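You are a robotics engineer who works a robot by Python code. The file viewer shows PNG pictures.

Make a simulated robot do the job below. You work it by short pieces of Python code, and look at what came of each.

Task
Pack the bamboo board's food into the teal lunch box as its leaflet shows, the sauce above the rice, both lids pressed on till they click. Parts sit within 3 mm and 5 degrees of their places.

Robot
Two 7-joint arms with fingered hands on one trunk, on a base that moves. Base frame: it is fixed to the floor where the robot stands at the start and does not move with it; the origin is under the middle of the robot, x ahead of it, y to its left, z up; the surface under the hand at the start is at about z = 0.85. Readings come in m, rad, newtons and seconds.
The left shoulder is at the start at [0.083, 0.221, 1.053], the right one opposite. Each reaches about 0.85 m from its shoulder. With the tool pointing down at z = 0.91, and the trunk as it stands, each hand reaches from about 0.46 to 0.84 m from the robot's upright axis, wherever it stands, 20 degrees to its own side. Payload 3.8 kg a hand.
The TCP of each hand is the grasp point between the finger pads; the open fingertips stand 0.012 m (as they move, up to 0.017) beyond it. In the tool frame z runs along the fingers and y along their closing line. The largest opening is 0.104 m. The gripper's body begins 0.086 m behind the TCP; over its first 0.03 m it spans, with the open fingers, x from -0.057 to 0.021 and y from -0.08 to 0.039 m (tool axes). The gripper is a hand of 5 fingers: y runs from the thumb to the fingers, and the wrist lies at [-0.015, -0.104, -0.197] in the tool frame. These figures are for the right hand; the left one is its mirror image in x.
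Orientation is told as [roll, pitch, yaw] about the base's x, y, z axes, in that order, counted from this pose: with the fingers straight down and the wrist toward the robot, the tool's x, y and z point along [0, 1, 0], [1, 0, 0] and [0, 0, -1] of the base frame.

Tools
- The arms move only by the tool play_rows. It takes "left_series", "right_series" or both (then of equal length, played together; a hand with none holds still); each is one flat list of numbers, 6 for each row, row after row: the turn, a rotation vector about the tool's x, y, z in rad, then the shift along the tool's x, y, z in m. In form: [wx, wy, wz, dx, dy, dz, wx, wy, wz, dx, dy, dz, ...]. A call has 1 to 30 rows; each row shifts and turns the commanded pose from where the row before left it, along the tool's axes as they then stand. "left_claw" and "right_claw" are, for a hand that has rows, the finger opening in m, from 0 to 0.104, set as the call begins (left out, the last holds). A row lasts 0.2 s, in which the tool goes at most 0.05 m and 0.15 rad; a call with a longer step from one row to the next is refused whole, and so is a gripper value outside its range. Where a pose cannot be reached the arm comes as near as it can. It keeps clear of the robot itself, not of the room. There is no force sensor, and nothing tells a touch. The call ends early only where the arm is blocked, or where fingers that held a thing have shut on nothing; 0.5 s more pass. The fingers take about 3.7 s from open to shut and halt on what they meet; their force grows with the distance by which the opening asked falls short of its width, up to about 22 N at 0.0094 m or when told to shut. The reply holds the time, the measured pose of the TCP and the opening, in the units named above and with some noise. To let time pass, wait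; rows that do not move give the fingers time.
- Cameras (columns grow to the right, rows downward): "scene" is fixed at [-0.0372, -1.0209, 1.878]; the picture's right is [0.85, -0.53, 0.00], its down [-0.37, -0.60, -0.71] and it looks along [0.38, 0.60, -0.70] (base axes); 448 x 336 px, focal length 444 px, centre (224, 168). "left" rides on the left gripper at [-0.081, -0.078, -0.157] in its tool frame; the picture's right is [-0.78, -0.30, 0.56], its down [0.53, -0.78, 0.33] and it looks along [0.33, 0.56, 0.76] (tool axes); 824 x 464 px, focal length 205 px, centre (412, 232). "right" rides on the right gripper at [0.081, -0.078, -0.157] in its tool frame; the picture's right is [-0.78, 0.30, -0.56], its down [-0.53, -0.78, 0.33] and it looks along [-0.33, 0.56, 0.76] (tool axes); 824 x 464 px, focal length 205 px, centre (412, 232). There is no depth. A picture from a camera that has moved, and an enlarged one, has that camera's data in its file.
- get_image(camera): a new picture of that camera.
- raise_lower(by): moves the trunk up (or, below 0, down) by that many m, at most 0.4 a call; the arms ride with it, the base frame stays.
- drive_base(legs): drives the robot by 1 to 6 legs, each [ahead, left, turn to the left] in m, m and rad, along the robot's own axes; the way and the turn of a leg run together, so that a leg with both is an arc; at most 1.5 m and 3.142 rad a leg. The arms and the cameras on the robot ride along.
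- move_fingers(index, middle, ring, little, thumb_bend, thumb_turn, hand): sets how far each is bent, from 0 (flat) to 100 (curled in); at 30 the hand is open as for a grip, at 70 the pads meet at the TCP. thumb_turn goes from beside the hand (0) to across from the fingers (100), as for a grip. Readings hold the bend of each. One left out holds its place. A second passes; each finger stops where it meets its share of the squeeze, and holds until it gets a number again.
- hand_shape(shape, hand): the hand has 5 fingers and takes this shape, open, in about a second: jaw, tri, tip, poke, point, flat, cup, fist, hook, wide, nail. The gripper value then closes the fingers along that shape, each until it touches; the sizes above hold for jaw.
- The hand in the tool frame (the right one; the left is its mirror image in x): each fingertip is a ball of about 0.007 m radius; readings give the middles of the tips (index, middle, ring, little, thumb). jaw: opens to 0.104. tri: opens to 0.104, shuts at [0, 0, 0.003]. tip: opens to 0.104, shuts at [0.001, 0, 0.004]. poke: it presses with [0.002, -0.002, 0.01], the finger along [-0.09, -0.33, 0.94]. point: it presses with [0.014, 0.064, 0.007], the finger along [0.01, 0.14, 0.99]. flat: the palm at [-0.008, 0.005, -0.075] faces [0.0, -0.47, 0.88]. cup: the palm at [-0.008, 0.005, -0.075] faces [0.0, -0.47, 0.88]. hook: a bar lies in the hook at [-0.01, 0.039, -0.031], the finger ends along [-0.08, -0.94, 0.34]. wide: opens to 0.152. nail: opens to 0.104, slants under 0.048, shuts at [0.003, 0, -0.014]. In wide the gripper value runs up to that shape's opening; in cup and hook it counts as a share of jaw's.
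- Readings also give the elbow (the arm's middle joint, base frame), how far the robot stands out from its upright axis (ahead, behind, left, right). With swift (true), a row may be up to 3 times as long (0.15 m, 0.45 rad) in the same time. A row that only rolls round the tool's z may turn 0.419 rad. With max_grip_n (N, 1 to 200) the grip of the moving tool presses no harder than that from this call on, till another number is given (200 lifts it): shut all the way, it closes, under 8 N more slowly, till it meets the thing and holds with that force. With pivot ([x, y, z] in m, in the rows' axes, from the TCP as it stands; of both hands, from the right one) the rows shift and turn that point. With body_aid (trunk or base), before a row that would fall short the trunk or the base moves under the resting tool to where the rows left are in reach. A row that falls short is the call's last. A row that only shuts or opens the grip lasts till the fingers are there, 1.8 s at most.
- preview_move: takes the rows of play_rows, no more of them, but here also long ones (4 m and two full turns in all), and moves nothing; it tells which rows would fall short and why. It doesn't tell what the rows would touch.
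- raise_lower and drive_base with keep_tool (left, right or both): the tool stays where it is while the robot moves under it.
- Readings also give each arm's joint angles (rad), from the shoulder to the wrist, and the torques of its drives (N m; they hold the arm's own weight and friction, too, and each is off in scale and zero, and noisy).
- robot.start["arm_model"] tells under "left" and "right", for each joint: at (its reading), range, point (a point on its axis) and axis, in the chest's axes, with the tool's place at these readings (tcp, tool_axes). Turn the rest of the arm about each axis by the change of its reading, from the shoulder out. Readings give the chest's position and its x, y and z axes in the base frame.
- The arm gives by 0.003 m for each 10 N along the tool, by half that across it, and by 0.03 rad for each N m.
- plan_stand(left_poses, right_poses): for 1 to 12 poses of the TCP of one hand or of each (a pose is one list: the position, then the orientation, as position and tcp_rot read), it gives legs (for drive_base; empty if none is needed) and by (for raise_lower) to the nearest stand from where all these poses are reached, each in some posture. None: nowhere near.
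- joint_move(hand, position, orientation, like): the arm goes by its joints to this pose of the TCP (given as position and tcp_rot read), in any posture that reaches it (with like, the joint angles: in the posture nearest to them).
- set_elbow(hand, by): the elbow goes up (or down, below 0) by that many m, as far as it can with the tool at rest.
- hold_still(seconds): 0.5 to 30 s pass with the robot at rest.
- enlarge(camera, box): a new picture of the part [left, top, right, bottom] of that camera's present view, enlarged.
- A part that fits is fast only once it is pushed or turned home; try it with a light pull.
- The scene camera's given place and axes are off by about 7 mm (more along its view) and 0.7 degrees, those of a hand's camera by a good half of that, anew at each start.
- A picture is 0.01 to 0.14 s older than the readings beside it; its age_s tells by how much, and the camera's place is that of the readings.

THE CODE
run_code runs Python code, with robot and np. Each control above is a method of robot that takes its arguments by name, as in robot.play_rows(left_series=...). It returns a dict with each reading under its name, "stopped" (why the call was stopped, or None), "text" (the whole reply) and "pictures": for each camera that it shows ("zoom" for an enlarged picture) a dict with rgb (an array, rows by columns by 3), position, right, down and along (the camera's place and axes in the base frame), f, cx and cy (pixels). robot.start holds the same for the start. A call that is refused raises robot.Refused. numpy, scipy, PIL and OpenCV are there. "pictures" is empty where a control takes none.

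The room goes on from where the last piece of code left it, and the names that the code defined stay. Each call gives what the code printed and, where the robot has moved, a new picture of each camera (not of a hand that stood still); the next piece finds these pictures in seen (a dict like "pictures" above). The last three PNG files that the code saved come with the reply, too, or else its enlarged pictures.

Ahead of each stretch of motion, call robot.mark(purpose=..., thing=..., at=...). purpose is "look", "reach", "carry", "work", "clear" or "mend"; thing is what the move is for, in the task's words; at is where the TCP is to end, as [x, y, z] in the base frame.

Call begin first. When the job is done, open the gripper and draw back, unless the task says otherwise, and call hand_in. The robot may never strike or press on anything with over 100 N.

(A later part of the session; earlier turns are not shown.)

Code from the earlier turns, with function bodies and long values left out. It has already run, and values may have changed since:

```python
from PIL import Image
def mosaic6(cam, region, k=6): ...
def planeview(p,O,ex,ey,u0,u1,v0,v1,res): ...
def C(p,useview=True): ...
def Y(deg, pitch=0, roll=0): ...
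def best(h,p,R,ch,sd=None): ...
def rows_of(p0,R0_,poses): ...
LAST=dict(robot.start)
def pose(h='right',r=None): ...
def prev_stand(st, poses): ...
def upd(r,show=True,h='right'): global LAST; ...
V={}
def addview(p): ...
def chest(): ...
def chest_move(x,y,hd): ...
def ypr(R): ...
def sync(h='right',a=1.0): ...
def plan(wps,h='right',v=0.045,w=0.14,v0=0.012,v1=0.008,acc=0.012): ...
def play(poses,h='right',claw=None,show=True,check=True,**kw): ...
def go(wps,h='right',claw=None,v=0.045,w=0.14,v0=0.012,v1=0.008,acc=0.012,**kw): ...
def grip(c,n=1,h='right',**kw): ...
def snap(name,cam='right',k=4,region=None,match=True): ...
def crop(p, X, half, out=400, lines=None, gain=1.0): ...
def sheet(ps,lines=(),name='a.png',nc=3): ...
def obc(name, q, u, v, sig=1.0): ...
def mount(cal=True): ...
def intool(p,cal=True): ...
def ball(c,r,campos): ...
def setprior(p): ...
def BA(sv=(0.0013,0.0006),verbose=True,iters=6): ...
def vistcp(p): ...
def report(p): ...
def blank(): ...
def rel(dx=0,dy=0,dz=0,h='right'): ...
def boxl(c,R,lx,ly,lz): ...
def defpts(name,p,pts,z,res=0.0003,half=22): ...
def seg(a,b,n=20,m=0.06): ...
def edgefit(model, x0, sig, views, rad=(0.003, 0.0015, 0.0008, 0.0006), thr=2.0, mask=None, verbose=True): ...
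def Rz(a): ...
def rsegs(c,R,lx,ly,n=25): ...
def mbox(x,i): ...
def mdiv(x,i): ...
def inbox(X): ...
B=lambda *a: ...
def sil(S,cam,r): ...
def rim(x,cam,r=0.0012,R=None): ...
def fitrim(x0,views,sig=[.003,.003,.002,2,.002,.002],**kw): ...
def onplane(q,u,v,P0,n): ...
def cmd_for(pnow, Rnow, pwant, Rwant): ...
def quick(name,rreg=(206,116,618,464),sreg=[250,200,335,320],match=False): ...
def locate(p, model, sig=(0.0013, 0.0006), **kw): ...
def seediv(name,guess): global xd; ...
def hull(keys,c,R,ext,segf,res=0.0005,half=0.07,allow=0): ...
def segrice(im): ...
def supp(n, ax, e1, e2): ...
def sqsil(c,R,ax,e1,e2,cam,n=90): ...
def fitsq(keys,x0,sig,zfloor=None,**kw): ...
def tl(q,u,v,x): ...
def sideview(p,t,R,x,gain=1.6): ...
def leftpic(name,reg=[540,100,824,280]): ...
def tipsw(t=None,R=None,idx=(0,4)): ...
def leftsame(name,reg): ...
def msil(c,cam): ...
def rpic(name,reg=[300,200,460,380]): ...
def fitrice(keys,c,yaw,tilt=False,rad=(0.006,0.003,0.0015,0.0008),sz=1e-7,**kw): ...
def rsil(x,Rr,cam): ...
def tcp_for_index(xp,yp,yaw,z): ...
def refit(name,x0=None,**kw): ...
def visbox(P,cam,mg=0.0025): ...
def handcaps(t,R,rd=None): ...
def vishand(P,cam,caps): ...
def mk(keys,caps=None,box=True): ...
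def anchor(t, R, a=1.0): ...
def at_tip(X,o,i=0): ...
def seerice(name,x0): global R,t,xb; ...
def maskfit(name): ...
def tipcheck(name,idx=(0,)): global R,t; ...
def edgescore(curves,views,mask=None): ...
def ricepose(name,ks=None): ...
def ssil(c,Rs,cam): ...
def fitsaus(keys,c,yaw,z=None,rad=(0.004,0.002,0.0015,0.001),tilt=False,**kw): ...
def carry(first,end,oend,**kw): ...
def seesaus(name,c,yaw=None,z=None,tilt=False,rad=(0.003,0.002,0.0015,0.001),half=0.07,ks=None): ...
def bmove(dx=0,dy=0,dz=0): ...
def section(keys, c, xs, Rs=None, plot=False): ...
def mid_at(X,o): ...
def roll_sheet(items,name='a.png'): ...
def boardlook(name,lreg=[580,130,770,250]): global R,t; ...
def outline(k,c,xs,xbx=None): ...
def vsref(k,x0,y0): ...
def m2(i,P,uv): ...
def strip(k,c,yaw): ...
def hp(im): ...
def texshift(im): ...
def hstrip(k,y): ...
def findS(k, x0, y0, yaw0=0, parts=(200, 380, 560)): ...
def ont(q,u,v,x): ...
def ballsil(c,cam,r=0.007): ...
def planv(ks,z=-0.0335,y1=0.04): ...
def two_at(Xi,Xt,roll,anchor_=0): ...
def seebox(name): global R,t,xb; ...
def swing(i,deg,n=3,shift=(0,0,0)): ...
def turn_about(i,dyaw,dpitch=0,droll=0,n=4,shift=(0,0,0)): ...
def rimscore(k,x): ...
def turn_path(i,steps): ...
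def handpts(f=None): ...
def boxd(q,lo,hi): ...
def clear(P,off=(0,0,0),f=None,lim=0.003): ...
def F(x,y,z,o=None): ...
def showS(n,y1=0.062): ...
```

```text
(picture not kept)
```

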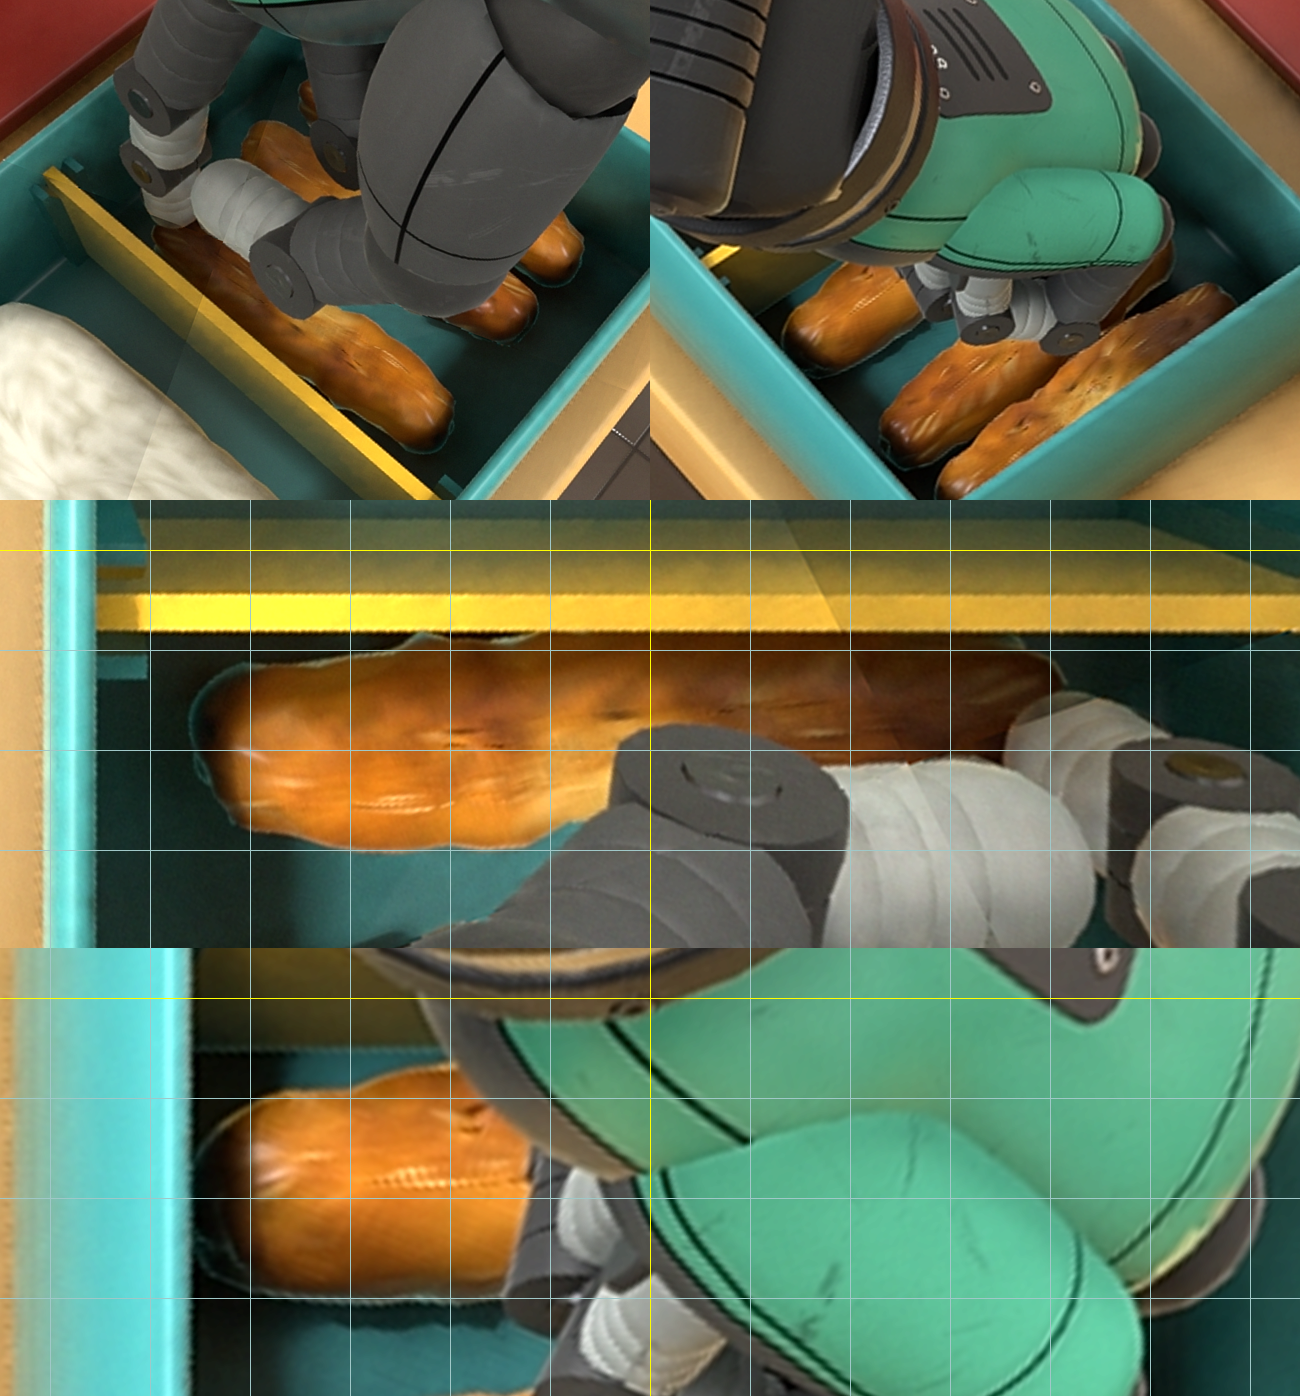

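```python
off=np.array([-0.0014,-0.0003,0.0002])
oW=(-14,12,3)
robot.mark(purpose='mend',thing='middle sausage',at=[float(v) for v in F(-8,-56.5,-21)[0]])
go([(bmove(0.0008,0,0.003),None),(bmove(0.0005,-0.001,0.010),None),F(12,-42,-8),F(-7,-59,-10),F(-8,-60.3,-15)],v=0.012,w=0.06,v0=0.002,v1=0.002,acc=0.002)
print(LAST['right_bend'],LAST['right_fingertips'])
seebox('120'); showS('120',0.075)
```

```text
t 320.0 stopped: None | pos [0.3587, -0.6207, 0.8928] rpy [  3.2  11.9 -14.1] w 0.0
   q [-0.815, 0.723, 1.599, 0.888, 1.243, -1.4, -0.962] tau [-7.63, 7.58, 3.78, 2.61, 0.49, 0.34, 0.0] elbow [0.1936, -0.3169, 1.1102] base [0.1683, 0.1386, 0.346] chest [0.1535, 0.1326, 1.242]
   rows 11 meas-cmd mm [-3.  -0.  -0.4] deg [-0.09 -0.14  0.21]
[29.0, 100.0, 100.0, 100.0, 99.0, 87.0] [[0.0139, 0.0631, -0.0003], [-0.0082, -0.0074, -0.0573], [-0.025, -0.0101, -0.0635], [-0.0368, -0.01, -0.0671], [0.0187, 0.0305, -0.027]]
[ 0.4398 -0.5642  0.8957 -9.5032]
seen tcp [ 0.3596 -0.6214  0.893 ] [-14.13  11.87   3.18] | minus cmd [-2.  -0.8 -0.1] [-0.13 -0.13  0.18]
tips [array([ -6.7, -60.8, -14.6]), array([-32.7, -55.4,  18.5])] seen-read [ 0.9 -0.7  0.2]
r120 [-0.1012  0.0073  0.173 ]
s120 [-0.3914 -0.5233  0.9765]
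at 320 s; pictures: scene, right, z.png
```

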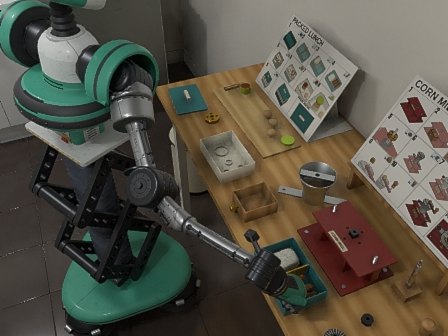

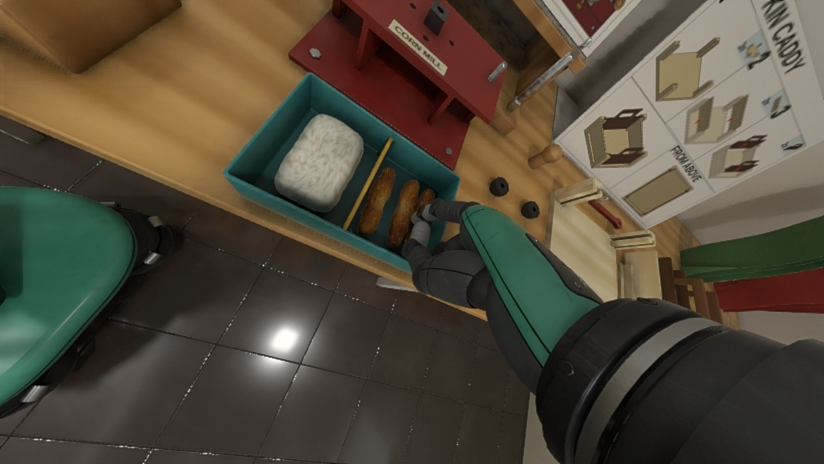

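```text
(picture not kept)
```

```python
def showP(k,y1=0.09): Image.fromarray(planv([k],y1=y1)[0]).save('a.png')
showP('r120')
```

```text
r120 [-0.1012  0.0073  0.173 ]
at 320 s; pictures: a.png
```

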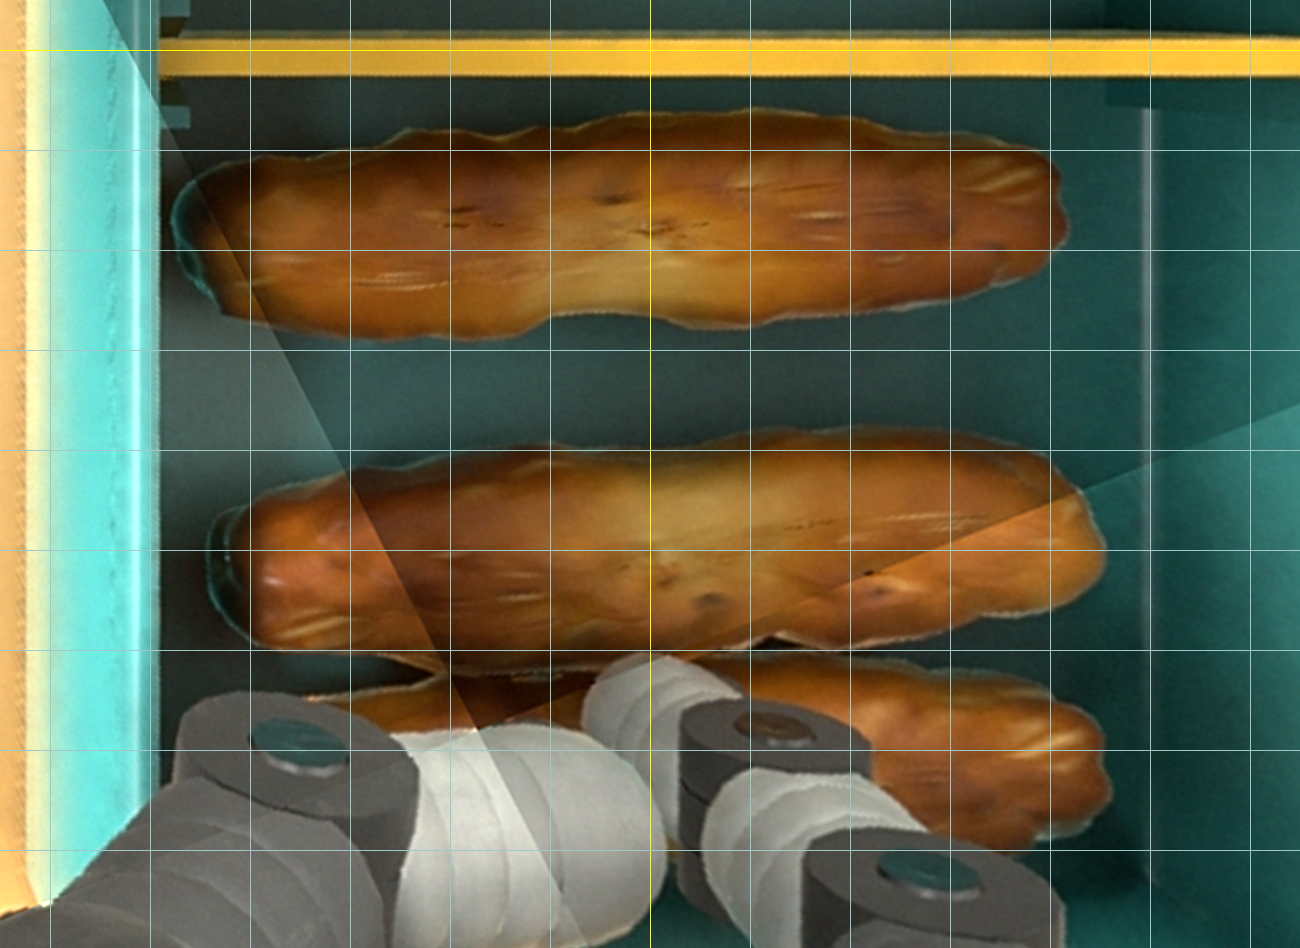

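```python
go([(bmove(-0.0003,0.0003,-0.003),None),(bmove(-0.0005,0.0012,-0.0046),None),(bmove(-0.0005,0.0036,-0.0056),None)],v=0.0012)
seebox('121'); showP('r121')
```

```text
t 321.7 stopped: None | pos [0.3606, -0.6203, 0.8875] rpy [  3.1  11.9 -14.1] w 0.0
   q [-0.805, 0.71, 1.587, 0.901, 1.239, -1.391, -0.958] tau [-7.53, 7.79, 3.93, 2.57, 0.55, 0.25, -0.01] elbow [0.1958, -0.3155, 1.1096] base [0.1682, 0.1386, 0.346] chest [0.1535, 0.1326, 1.242]
   rows 7 meas-cmd mm [-1.2 -3.3 -0.1] deg [-0.09 -0.08  0.09]
[ 0.4398 -0.5642  0.8957 -9.5116]
seen tcp [ 0.3601 -0.6188  0.8872] [-14.08  11.9    3.1 ] | minus cmd [-1.7 -1.7 -0.3] [-0.08 -0.1   0.1 ]
tips [array([ -6.8, -58.7, -20.6]), array([-32.7, -52.7,  12.6])] seen-read [-0.5  1.5 -0.3]
r121 [-0.1012  0.0102  0.1671]
at 322 s; pictures: scene, right, z.png, a.png
```

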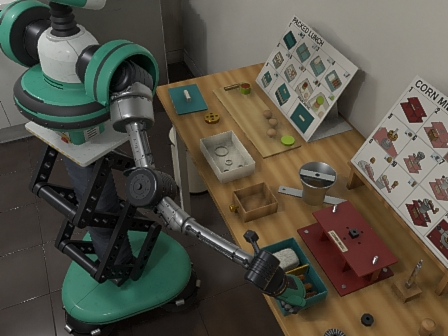

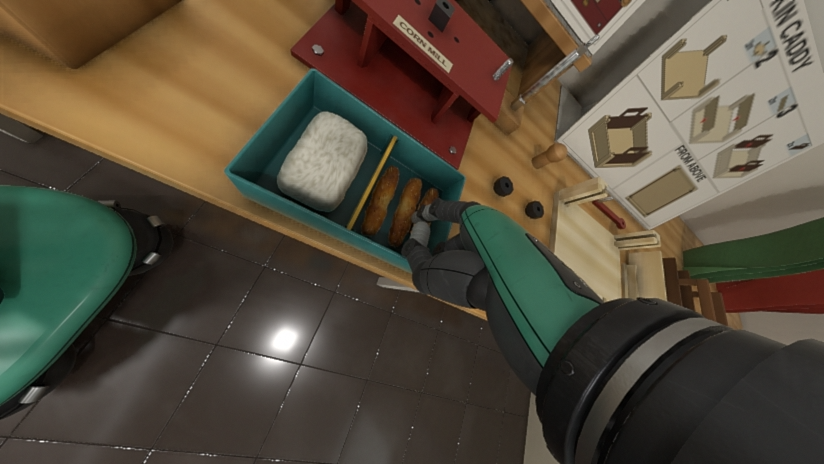

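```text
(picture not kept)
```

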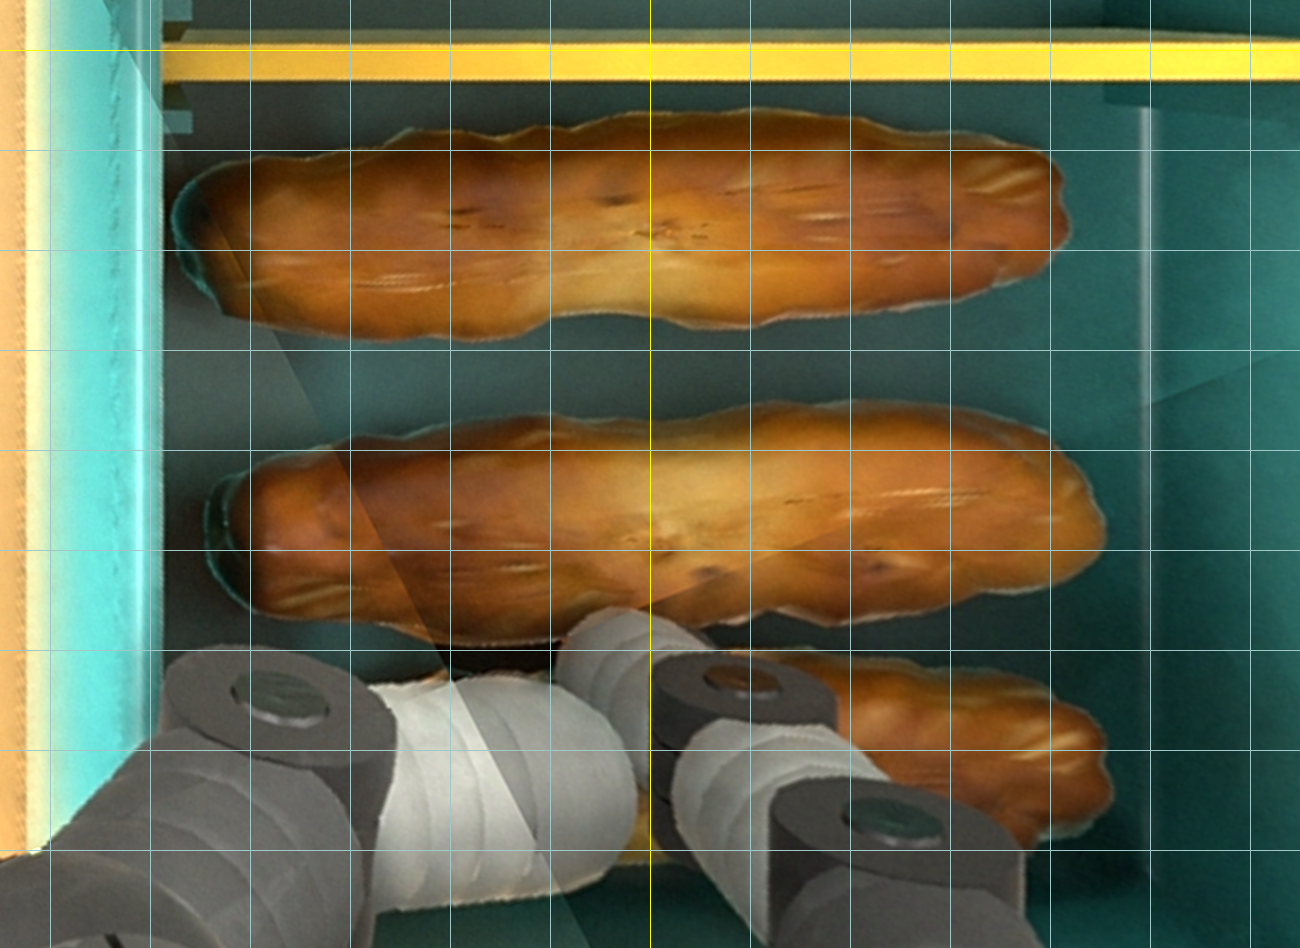

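```python
go([(bmove(-0.0025,0.0016,0),None)],v=0.0012)
seebox('122'); showP('r122')
```

```text
t 322.6 stopped: None | pos [0.3585, -0.6159, 0.8867] rpy [  3.1  11.8 -14.1] w 0.0
   q [-0.806, 0.695, 1.588, 0.925, 1.239, -1.395, -0.953] tau [-8.5, 7.75, 4.22, 2.71, 0.54, 0.26, 0.0] elbow [0.1906, -0.3123, 1.1043] base [0.1682, 0.1386, 0.346] chest [0.1535, 0.1326, 1.242]
   rows 3 meas-cmd mm [-1.1 -0.9 -0.9] deg [-0.09 -0.2   0.09]
[ 0.4398 -0.5642  0.8957 -9.5223]
seen tcp [ 0.3577 -0.6162  0.8871] [-14.12  11.83   3.08] | minus cmd [-1.9 -1.2 -0.4] [-0.12 -0.17  0.08]
tips [array([ -9.6, -56.6, -20.6]), array([-35.5, -50.6,  12.6])] seen-read [-0.8 -0.3  0.4]
r122 [-0.1042  0.0124  0.1669]
at 323 s; pictures: scene, z.png, a.png
```

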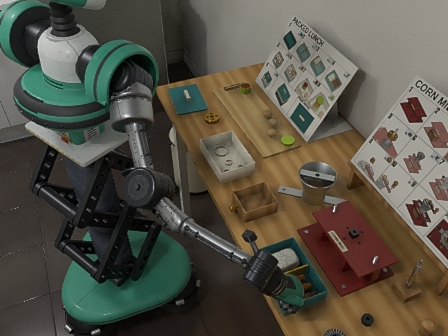

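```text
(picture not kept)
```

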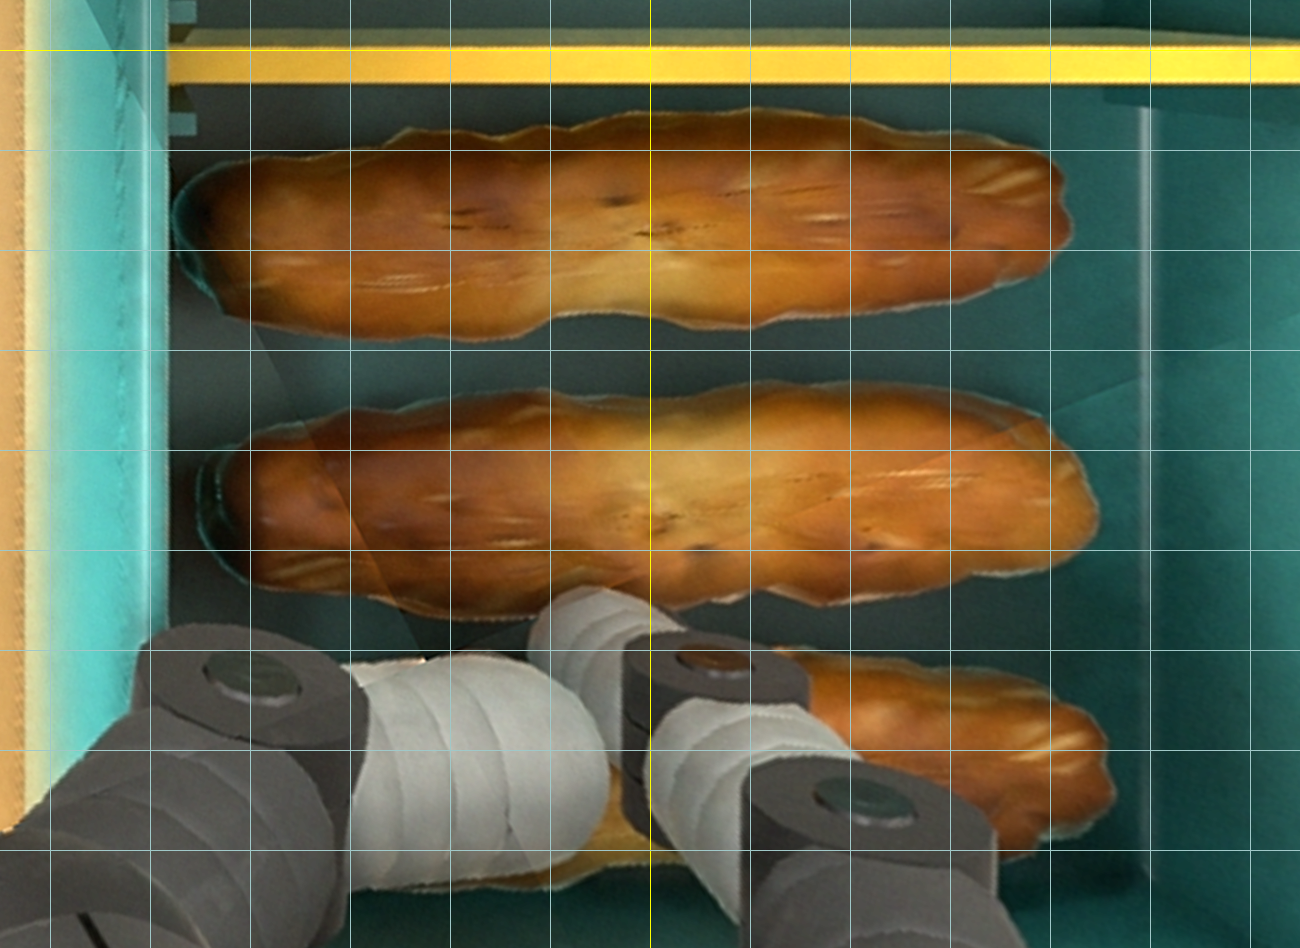

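```python
off=np.array([-0.0018,-0.0010,-0.0002])
robot.mark(purpose='mend',thing='sausage',at=[float(v) for v in F(-47,-17.5,-23)[0]])
go([(bmove(0,-0.0015,0.004),None),(bmove(-0.002,-0.001,0.011),None),F(-28,-37,-7),F(-47,-19,-9),F(-48.8,-17.8,-16.5)],v=0.012,w=0.06,v0=0.003,v1=0.002,acc=0.002)
print(LAST['right_bend'],LAST['right_fingertips'])
seebox('123'); showS('123',0.04); findS('s123',-0.003,-0.0175)
```

```text
t 325.0 stopped: None | pos [0.3246, -0.5723, 0.8908] rpy [  3.   11.9 -14.1] w 0.0
   q [-0.827, 0.461, 1.614, 1.258, 1.239, -1.45, -0.864] tau [-9.41, 6.14, 4.74, 2.25, 0.44, 0.31, -0.04] elbow [0.1379, -0.2725, 1.0831] base [0.1683, 0.1386, 0.346] chest [0.1536, 0.1326, 1.242]
   rows 10 meas-cmd mm [-2.6 -1.7 -0.8] deg [-0.09 -0.08  0.04]
[28.0, 100.0, 100.0, 100.0, 99.0, 87.0] [[0.0133, 0.0631, -0.0002], [-0.0082, -0.0074, -0.0573], [-0.025, -0.0101, -0.0635], [-0.0368, -0.01, -0.0671], [0.0187, 0.0305, -0.027]]
[ 0.4399 -0.5637  0.8957 -9.5571]
seen tcp [ 0.3243 -0.5712  0.8914] [-14.12  11.85   2.97] | minus cmd [-3.  -0.6 -0.2] [-0.12 -0.15 -0.03]
tips [array([-50. , -18.2, -16.3]), array([-75.9, -12.1,  16.8])] seen-read [-0.3  1.1  0.6]
r123 [-0.1446  0.051   0.1711]
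s123 [-0.3909 -0.5242  0.9765]
s123 markings say (x, y, match): [(-2.8, -17.9, 0.67), (-3.1, -17.3, 0.89), (-3.1, -16.5, 0.86)]
at 325 s; pictures: scene, right, z.png, a.png
```

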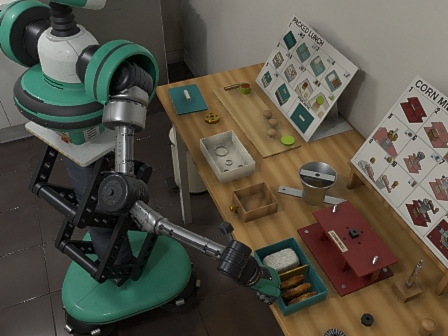

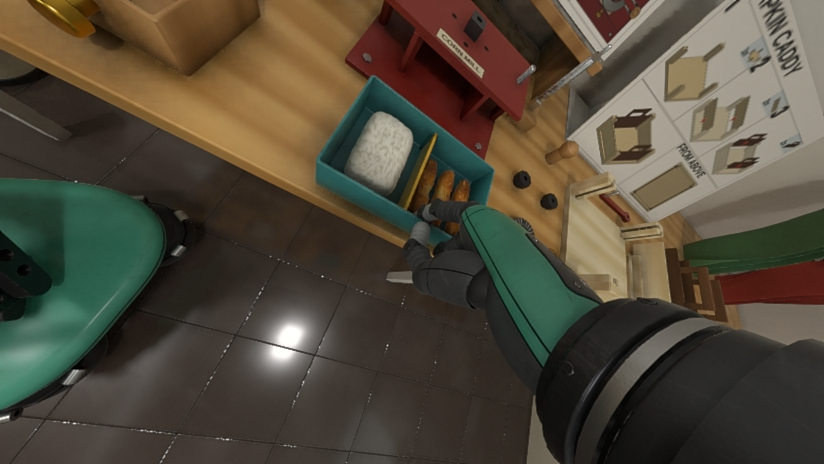

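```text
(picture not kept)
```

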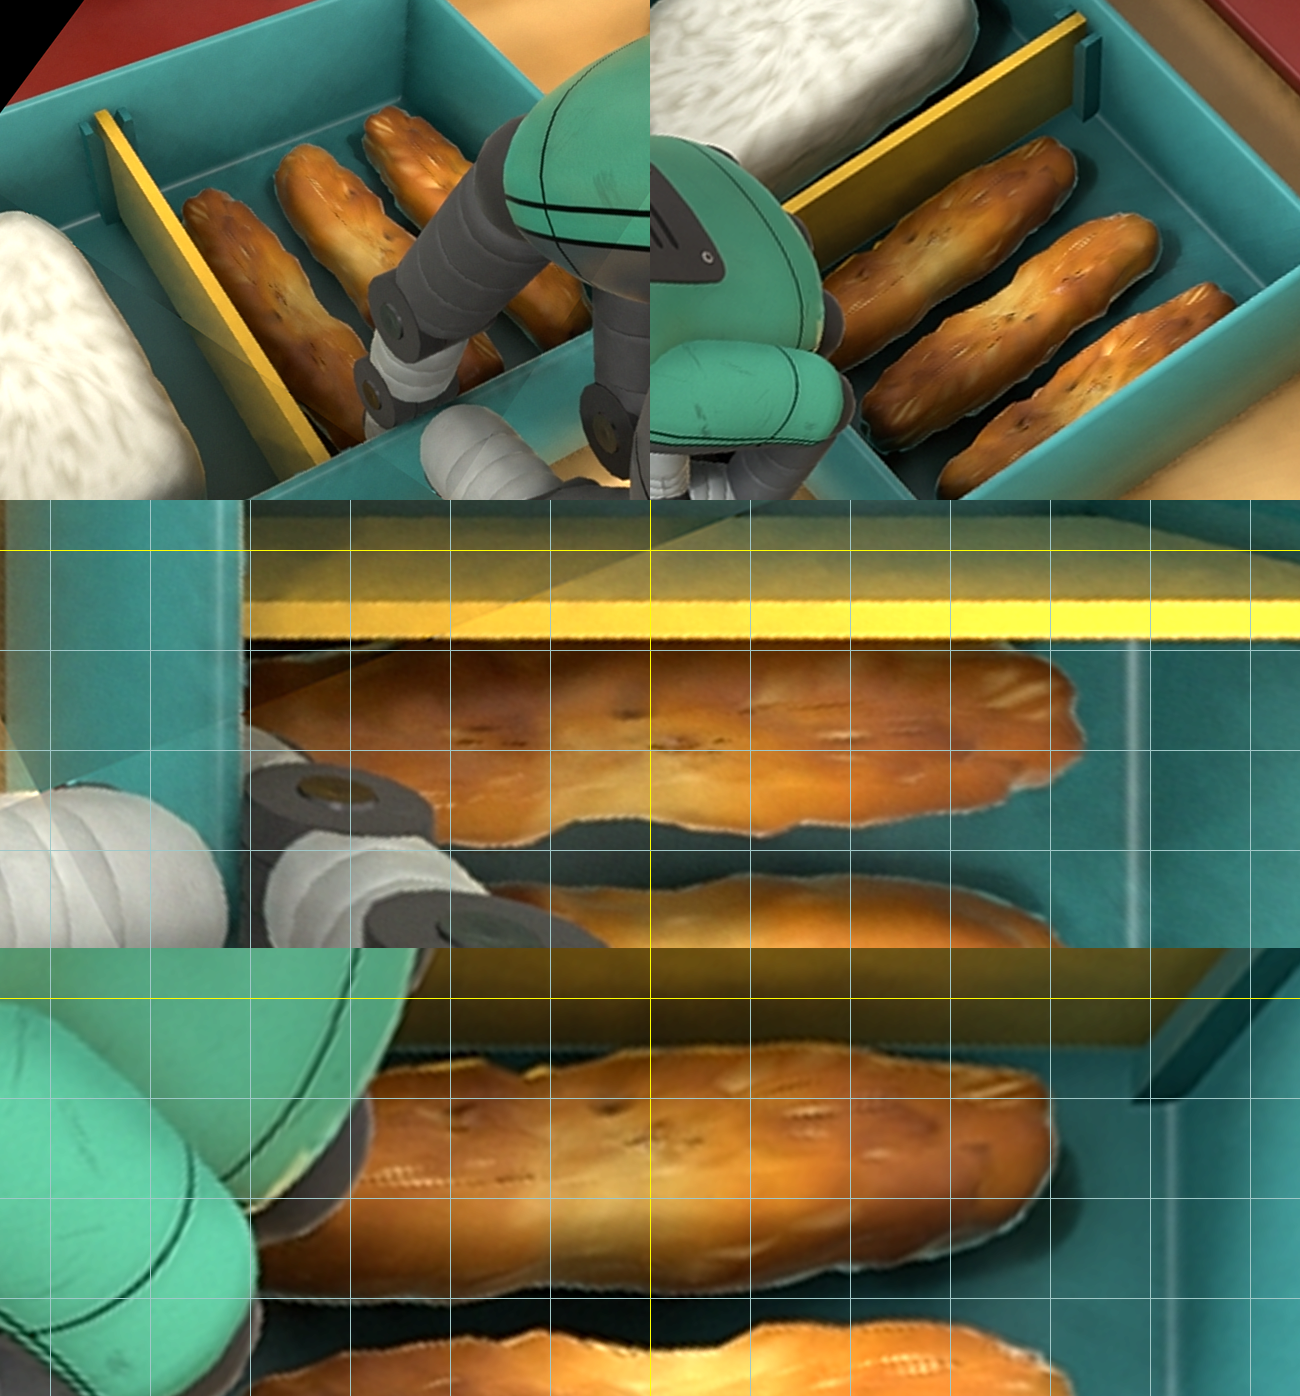

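```python
go([(bmove(0.0006,0.0005,-0.0035),None),(bmove(0.0008,0.0005,-0.007),None)],v=0.0015)
seebox('124'); findS('s124',-0.002,-0.0175); blank()
```

```text
t 326.3 stopped: None | pos [0.3258, -0.5717, 0.8842] rpy [  3.   11.8 -14.1] w 0.0956
   q [-0.815, 0.463, 1.6, 1.248, 1.232, -1.436, -0.871] tau [-9.04, 6.83, 4.63, 2.47, 0.46, 0.39, -0.05] elbow [0.1432, -0.2727, 1.0799] base [0.1682, 0.1386, 0.346] chest [0.1534, 0.1327, 1.242]
   rows 5 meas-cmd mm [-2.3 -1.5 -0.4] deg [-0.09 -0.2   0.04]
[ 0.4399 -0.5637  0.8957 -9.5642]
seen tcp [ 0.3261 -0.5709  0.8842] [-14.12  11.79   3.01] | minus cmd [-2.  -0.7 -0.5] [-0.12 -0.21  0.01]
tips [array([-48.2, -17.6, -23.5]), array([-74.2, -11.6,   9.6])] seen-read [ 0.3  0.8 -0. ]
s124 markings say (x, y, match): [(-0.4, -17.8, 0.85), (-0.6, -17.2, 0.88), (-0.7, -16.4, 0.85)]
at 326 s; pictures: scene, right, z.png
```

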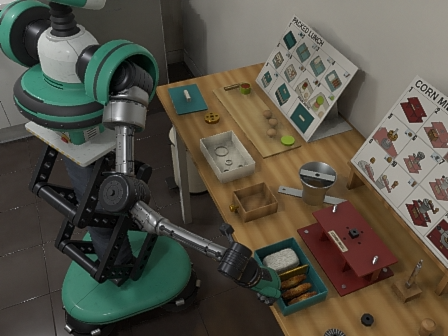

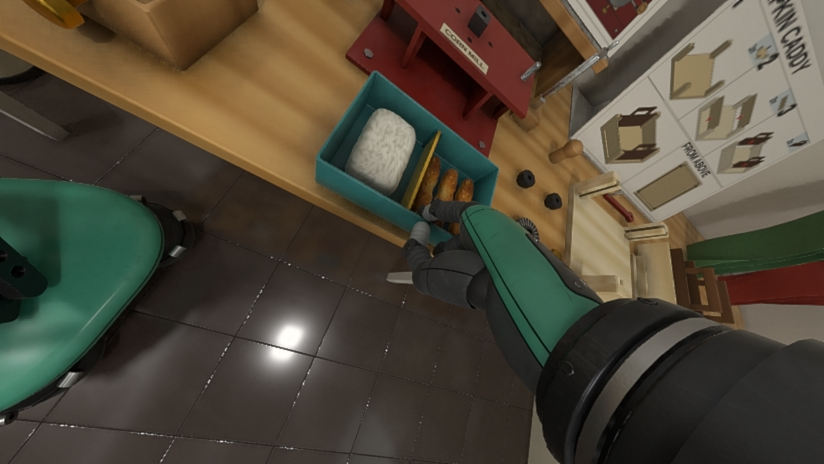

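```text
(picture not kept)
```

```python
off=np.array([-0.0013,-0.0011,-0.0001])
oW=(-14,12,9)
go([(bmove(-0.0003,0,0.005),None),(bmove(0.003,0,0.013),None),F(-20,-13,-8,(-14,12,6)),F(3,-10,-9.5),F(5,-9.2,-15.5)],v=0.012,w=0.06,v0=0.003,v1=0.002,acc=0.002)
print(LAST['right_bend'],LAST['right_fingertips'])
seebox('125'); showS('125',0.04)
```

```text
t 328.6 stopped: None | pos [0.38, -0.5724, 0.8896] rpy [  9.   11.9 -14. ] w 0.0956
   q [-0.77, 0.613, 1.56, 1.107, 1.257, -1.471, -0.796] tau [-7.19, 8.06, 4.44, 2.73, 0.55, 0.35, -0.05] elbow [0.1793, -0.297, 1.0871] base [0.1682, 0.1386, 0.346] chest [0.1535, 0.1326, 1.242]
   rows 10 meas-cmd mm [-1.1 -2.2 -1.6] deg [ 0.02 -0.14 -0.  ]
[29.0, 100.0, 100.0, 100.0, 99.0, 87.0] [[0.0133, 0.0631, -0.0002], [-0.0082, -0.0074, -0.0573], [-0.025, -0.0101, -0.0635], [-0.0368, -0.01, -0.0671], [0.0187, 0.0305, -0.027]]
[ 0.4399 -0.5637  0.8957 -9.4878]
seen tcp [ 0.3794 -0.5719  0.89  ] [-13.99  11.75   9.01] | minus cmd [-1.7 -1.7 -1.2] [ 0.01 -0.25  0.01]
tips [array([  4.7,  -9.9, -16.4]), array([-21.5,  -6.7,  17. ])] seen-read [-0.6  0.5  0.4]
r125 [-0.0906  0.0417  0.1763]
s125 [-0.3916 -0.5237  0.9765]
at 329 s; pictures: scene, right, z.png, a.png
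```

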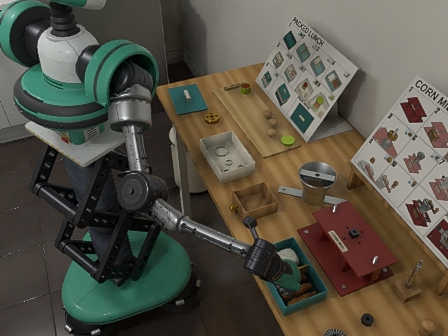

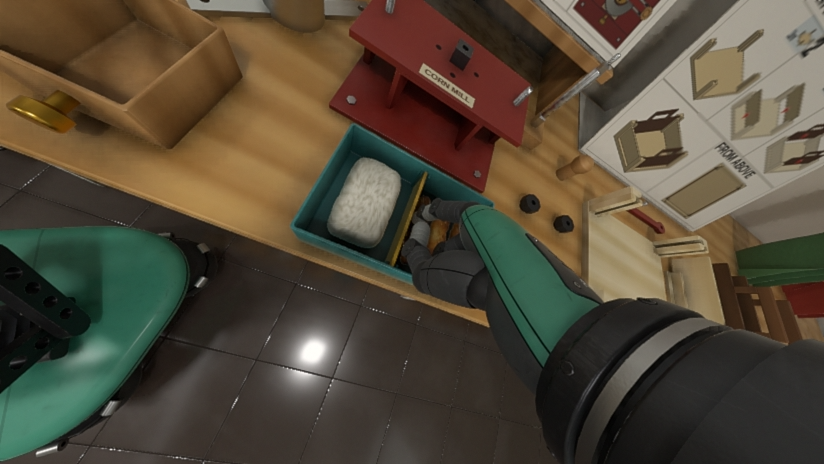

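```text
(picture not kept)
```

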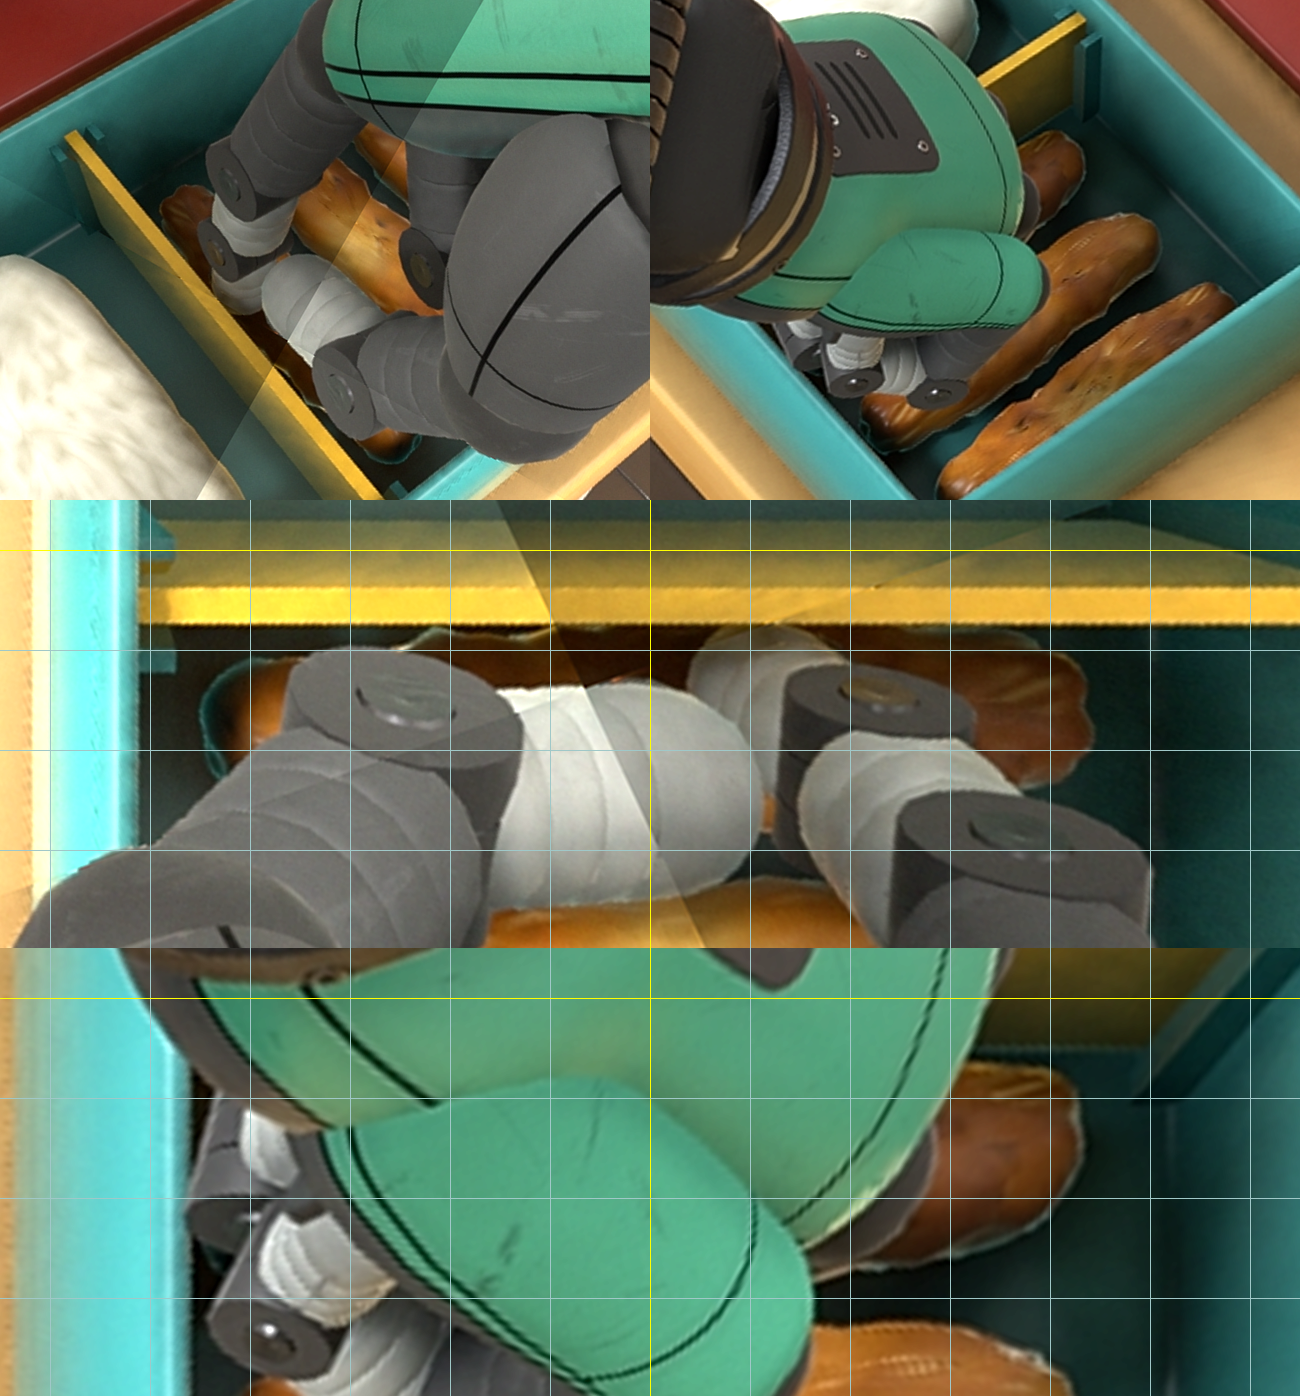

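```python
go([(bmove(0.0002,0.0009,-0.001),None),(bmove(0.0015,0.0008,-0.0033),None)],v=0.001)
seebox('126'); showS('126',0.04)
```

```text
t 330.0 stopped: None | pos [0.3796, -0.571, 0.8877] rpy [  8.9  11.7 -14. ] w 0.0
   q [-0.763, 0.607, 1.553, 1.11, 1.255, -1.466, -0.796] tau [-6.92, 8.19, 4.4, 2.85, 0.5, 0.27, 0.02] elbow [0.1793, -0.2961, 1.0874] base [0.1683, 0.1386, 0.346] chest [0.1534, 0.1327, 1.242]
   rows 5 meas-cmd mm [-3.1 -1.3 -0.2] deg [-0.04 -0.25 -0.06]
[ 0.4399 -0.5637  0.8957 -9.472 ]
seen tcp [ 0.3802 -0.5706  0.8872] [-13.99  11.8    8.93] | minus cmd [-2.5 -0.9 -0.7] [ 0.01 -0.2  -0.07]
tips [array([  4.8,  -7.3, -19.5]), array([-20.8,  -5.2,  14.2])] seen-read [ 0.6  0.4 -0.5]
r126 [-0.0897  0.0434  0.1735]
s126 [-0.3917 -0.5236  0.9765]
at 330 s; pictures: scene, right, z.png, a.png
```

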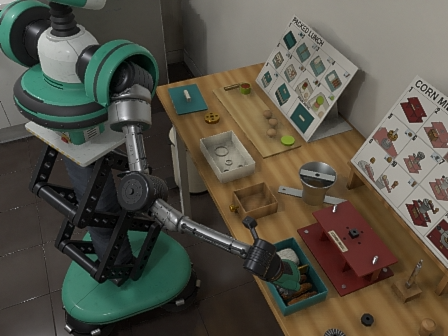

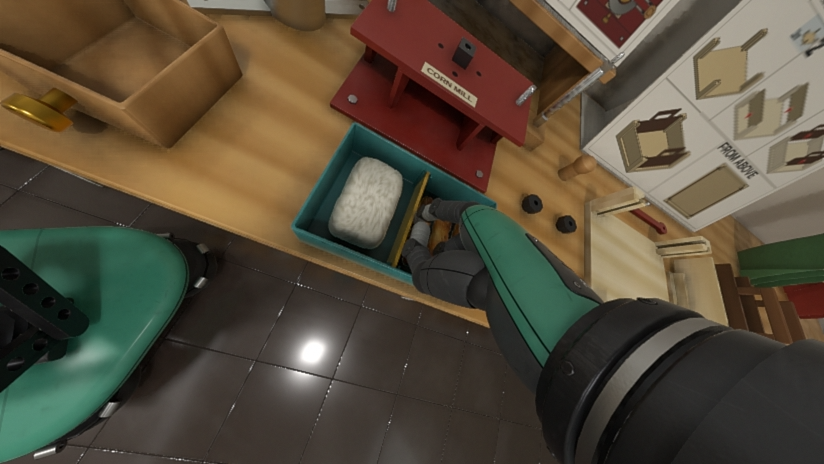

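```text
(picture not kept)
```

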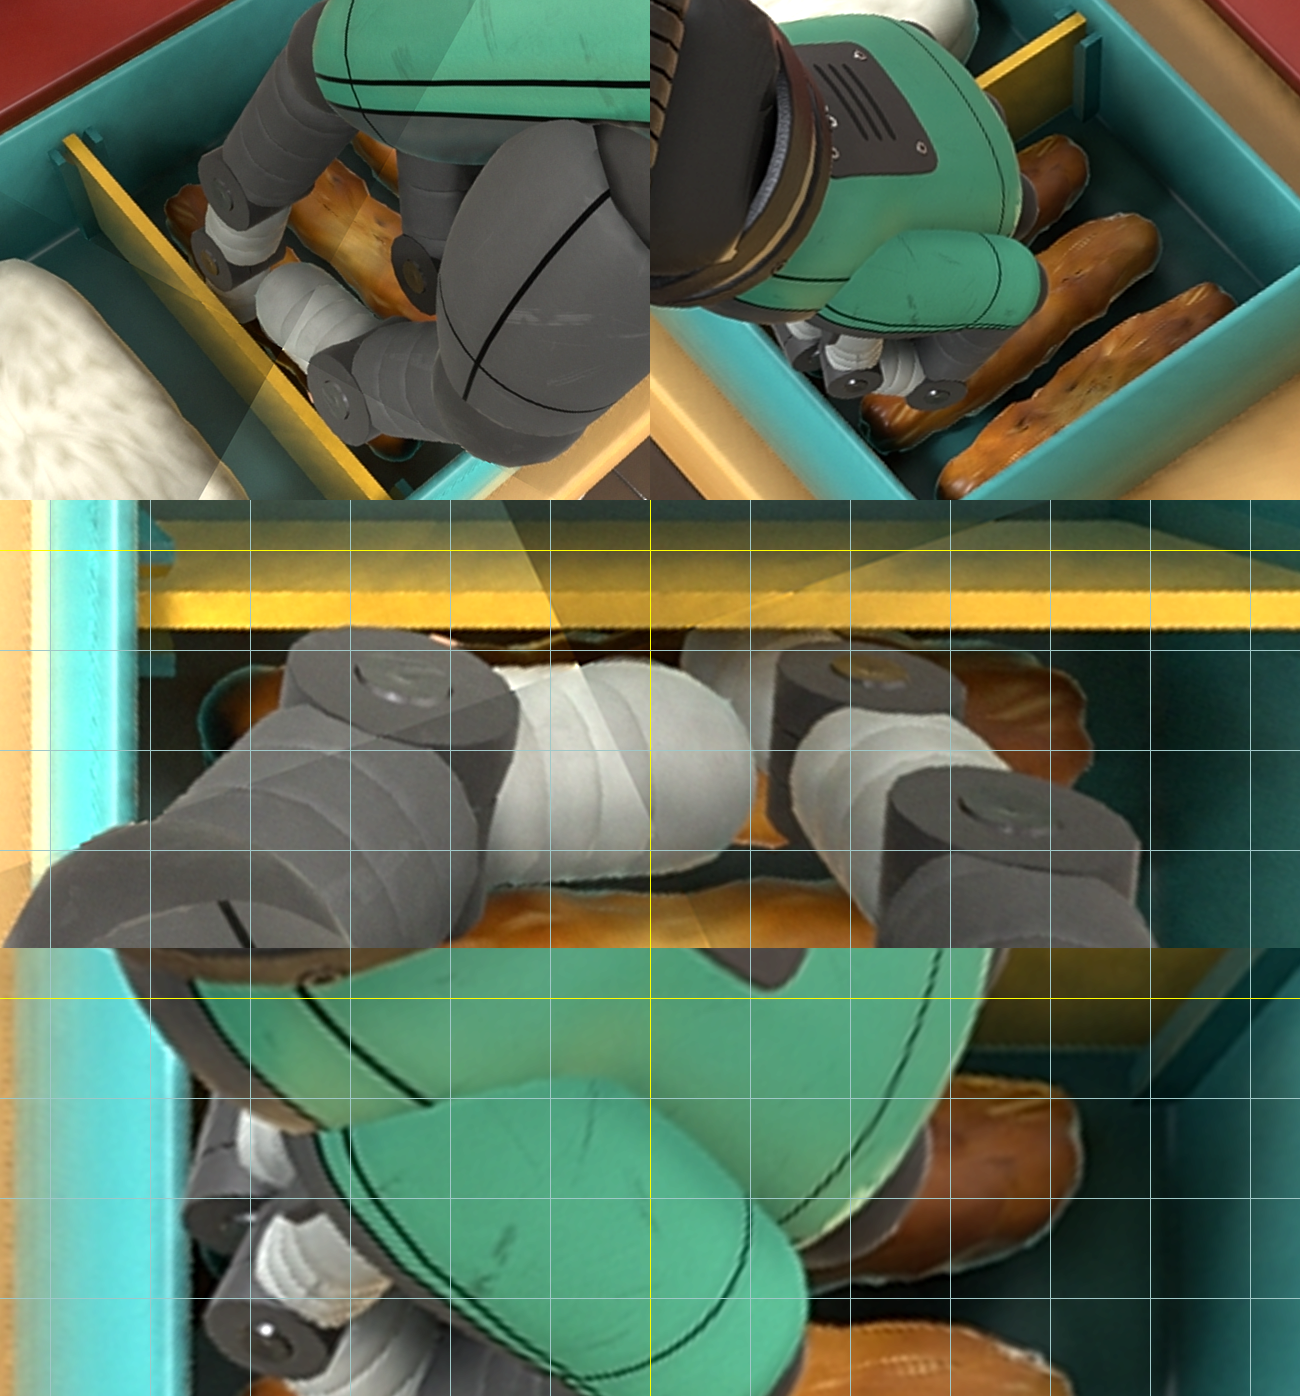

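```python
pC=np.array([0.42,-0.47,1.0])
robot.mark(purpose='clear',thing='sausage',at=pC.tolist())
go([(bmove(0,-0.0002,0.006),None),(bmove(0,-0.002,0.03),None),(bmove(0.003,0.02,0.085),(-13,8,6)),(pC,(-10,0,0))],v=0.035,v0=0.003,acc=0.006)
V['s127']=mosaic6('scene',[250,200,335,320]); xb=refit('s127',verbose=False,rad=(0.0015,0.001,0.0008)); print(xb)
findS('s127',0,-0.019); findS('s127',0,-0.071)
im=planeview(C(V['s127']),B(0,0,-0.0335),Rz(xb[3])[:,0],-Rz(xb[3])[:,1],-0.065,0.075,-0.11,0.09,0.0002); Image.fromarray(np.clip(im*1.5,0,255).astype(np.uint8)).save('a.png')
```

```text
t 332.5 stopped: None | pos [0.4177, -0.4692, 0.9994] rpy [ -0.1  -0.3 -10.1] w 0.0
   q [-0.77, 0.3, 1.669, 1.906, 1.29, -1.504, -0.534] tau [-7.1, 5.88, 4.97, 2.21, 0.37, 0.71, 0.03] elbow [0.1161, -0.2371, 1.0595] base [0.1683, 0.1386, 0.346] chest [0.1537, 0.1327, 1.2416]
   rows 10 meas-cmd mm [-2.3  0.8 -0.6] deg [-0.14 -0.34 -0.11]
[ 0.44   -0.5638  0.8957 -9.5136  0.1169  0.1771]
s127 markings say (x, y, match): [(-0.6, -18.7, 0.93), (-0.7, -18.1, 0.95), (-0.8, -17.6, 0.91)]
s127 markings say (x, y, match): [(1.1, -72.3, 0.7), (1.0, -71.7, 0.95), (1.0, -71.2, 0.65)]
at 332 s; pictures: scene, right, a.png
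```

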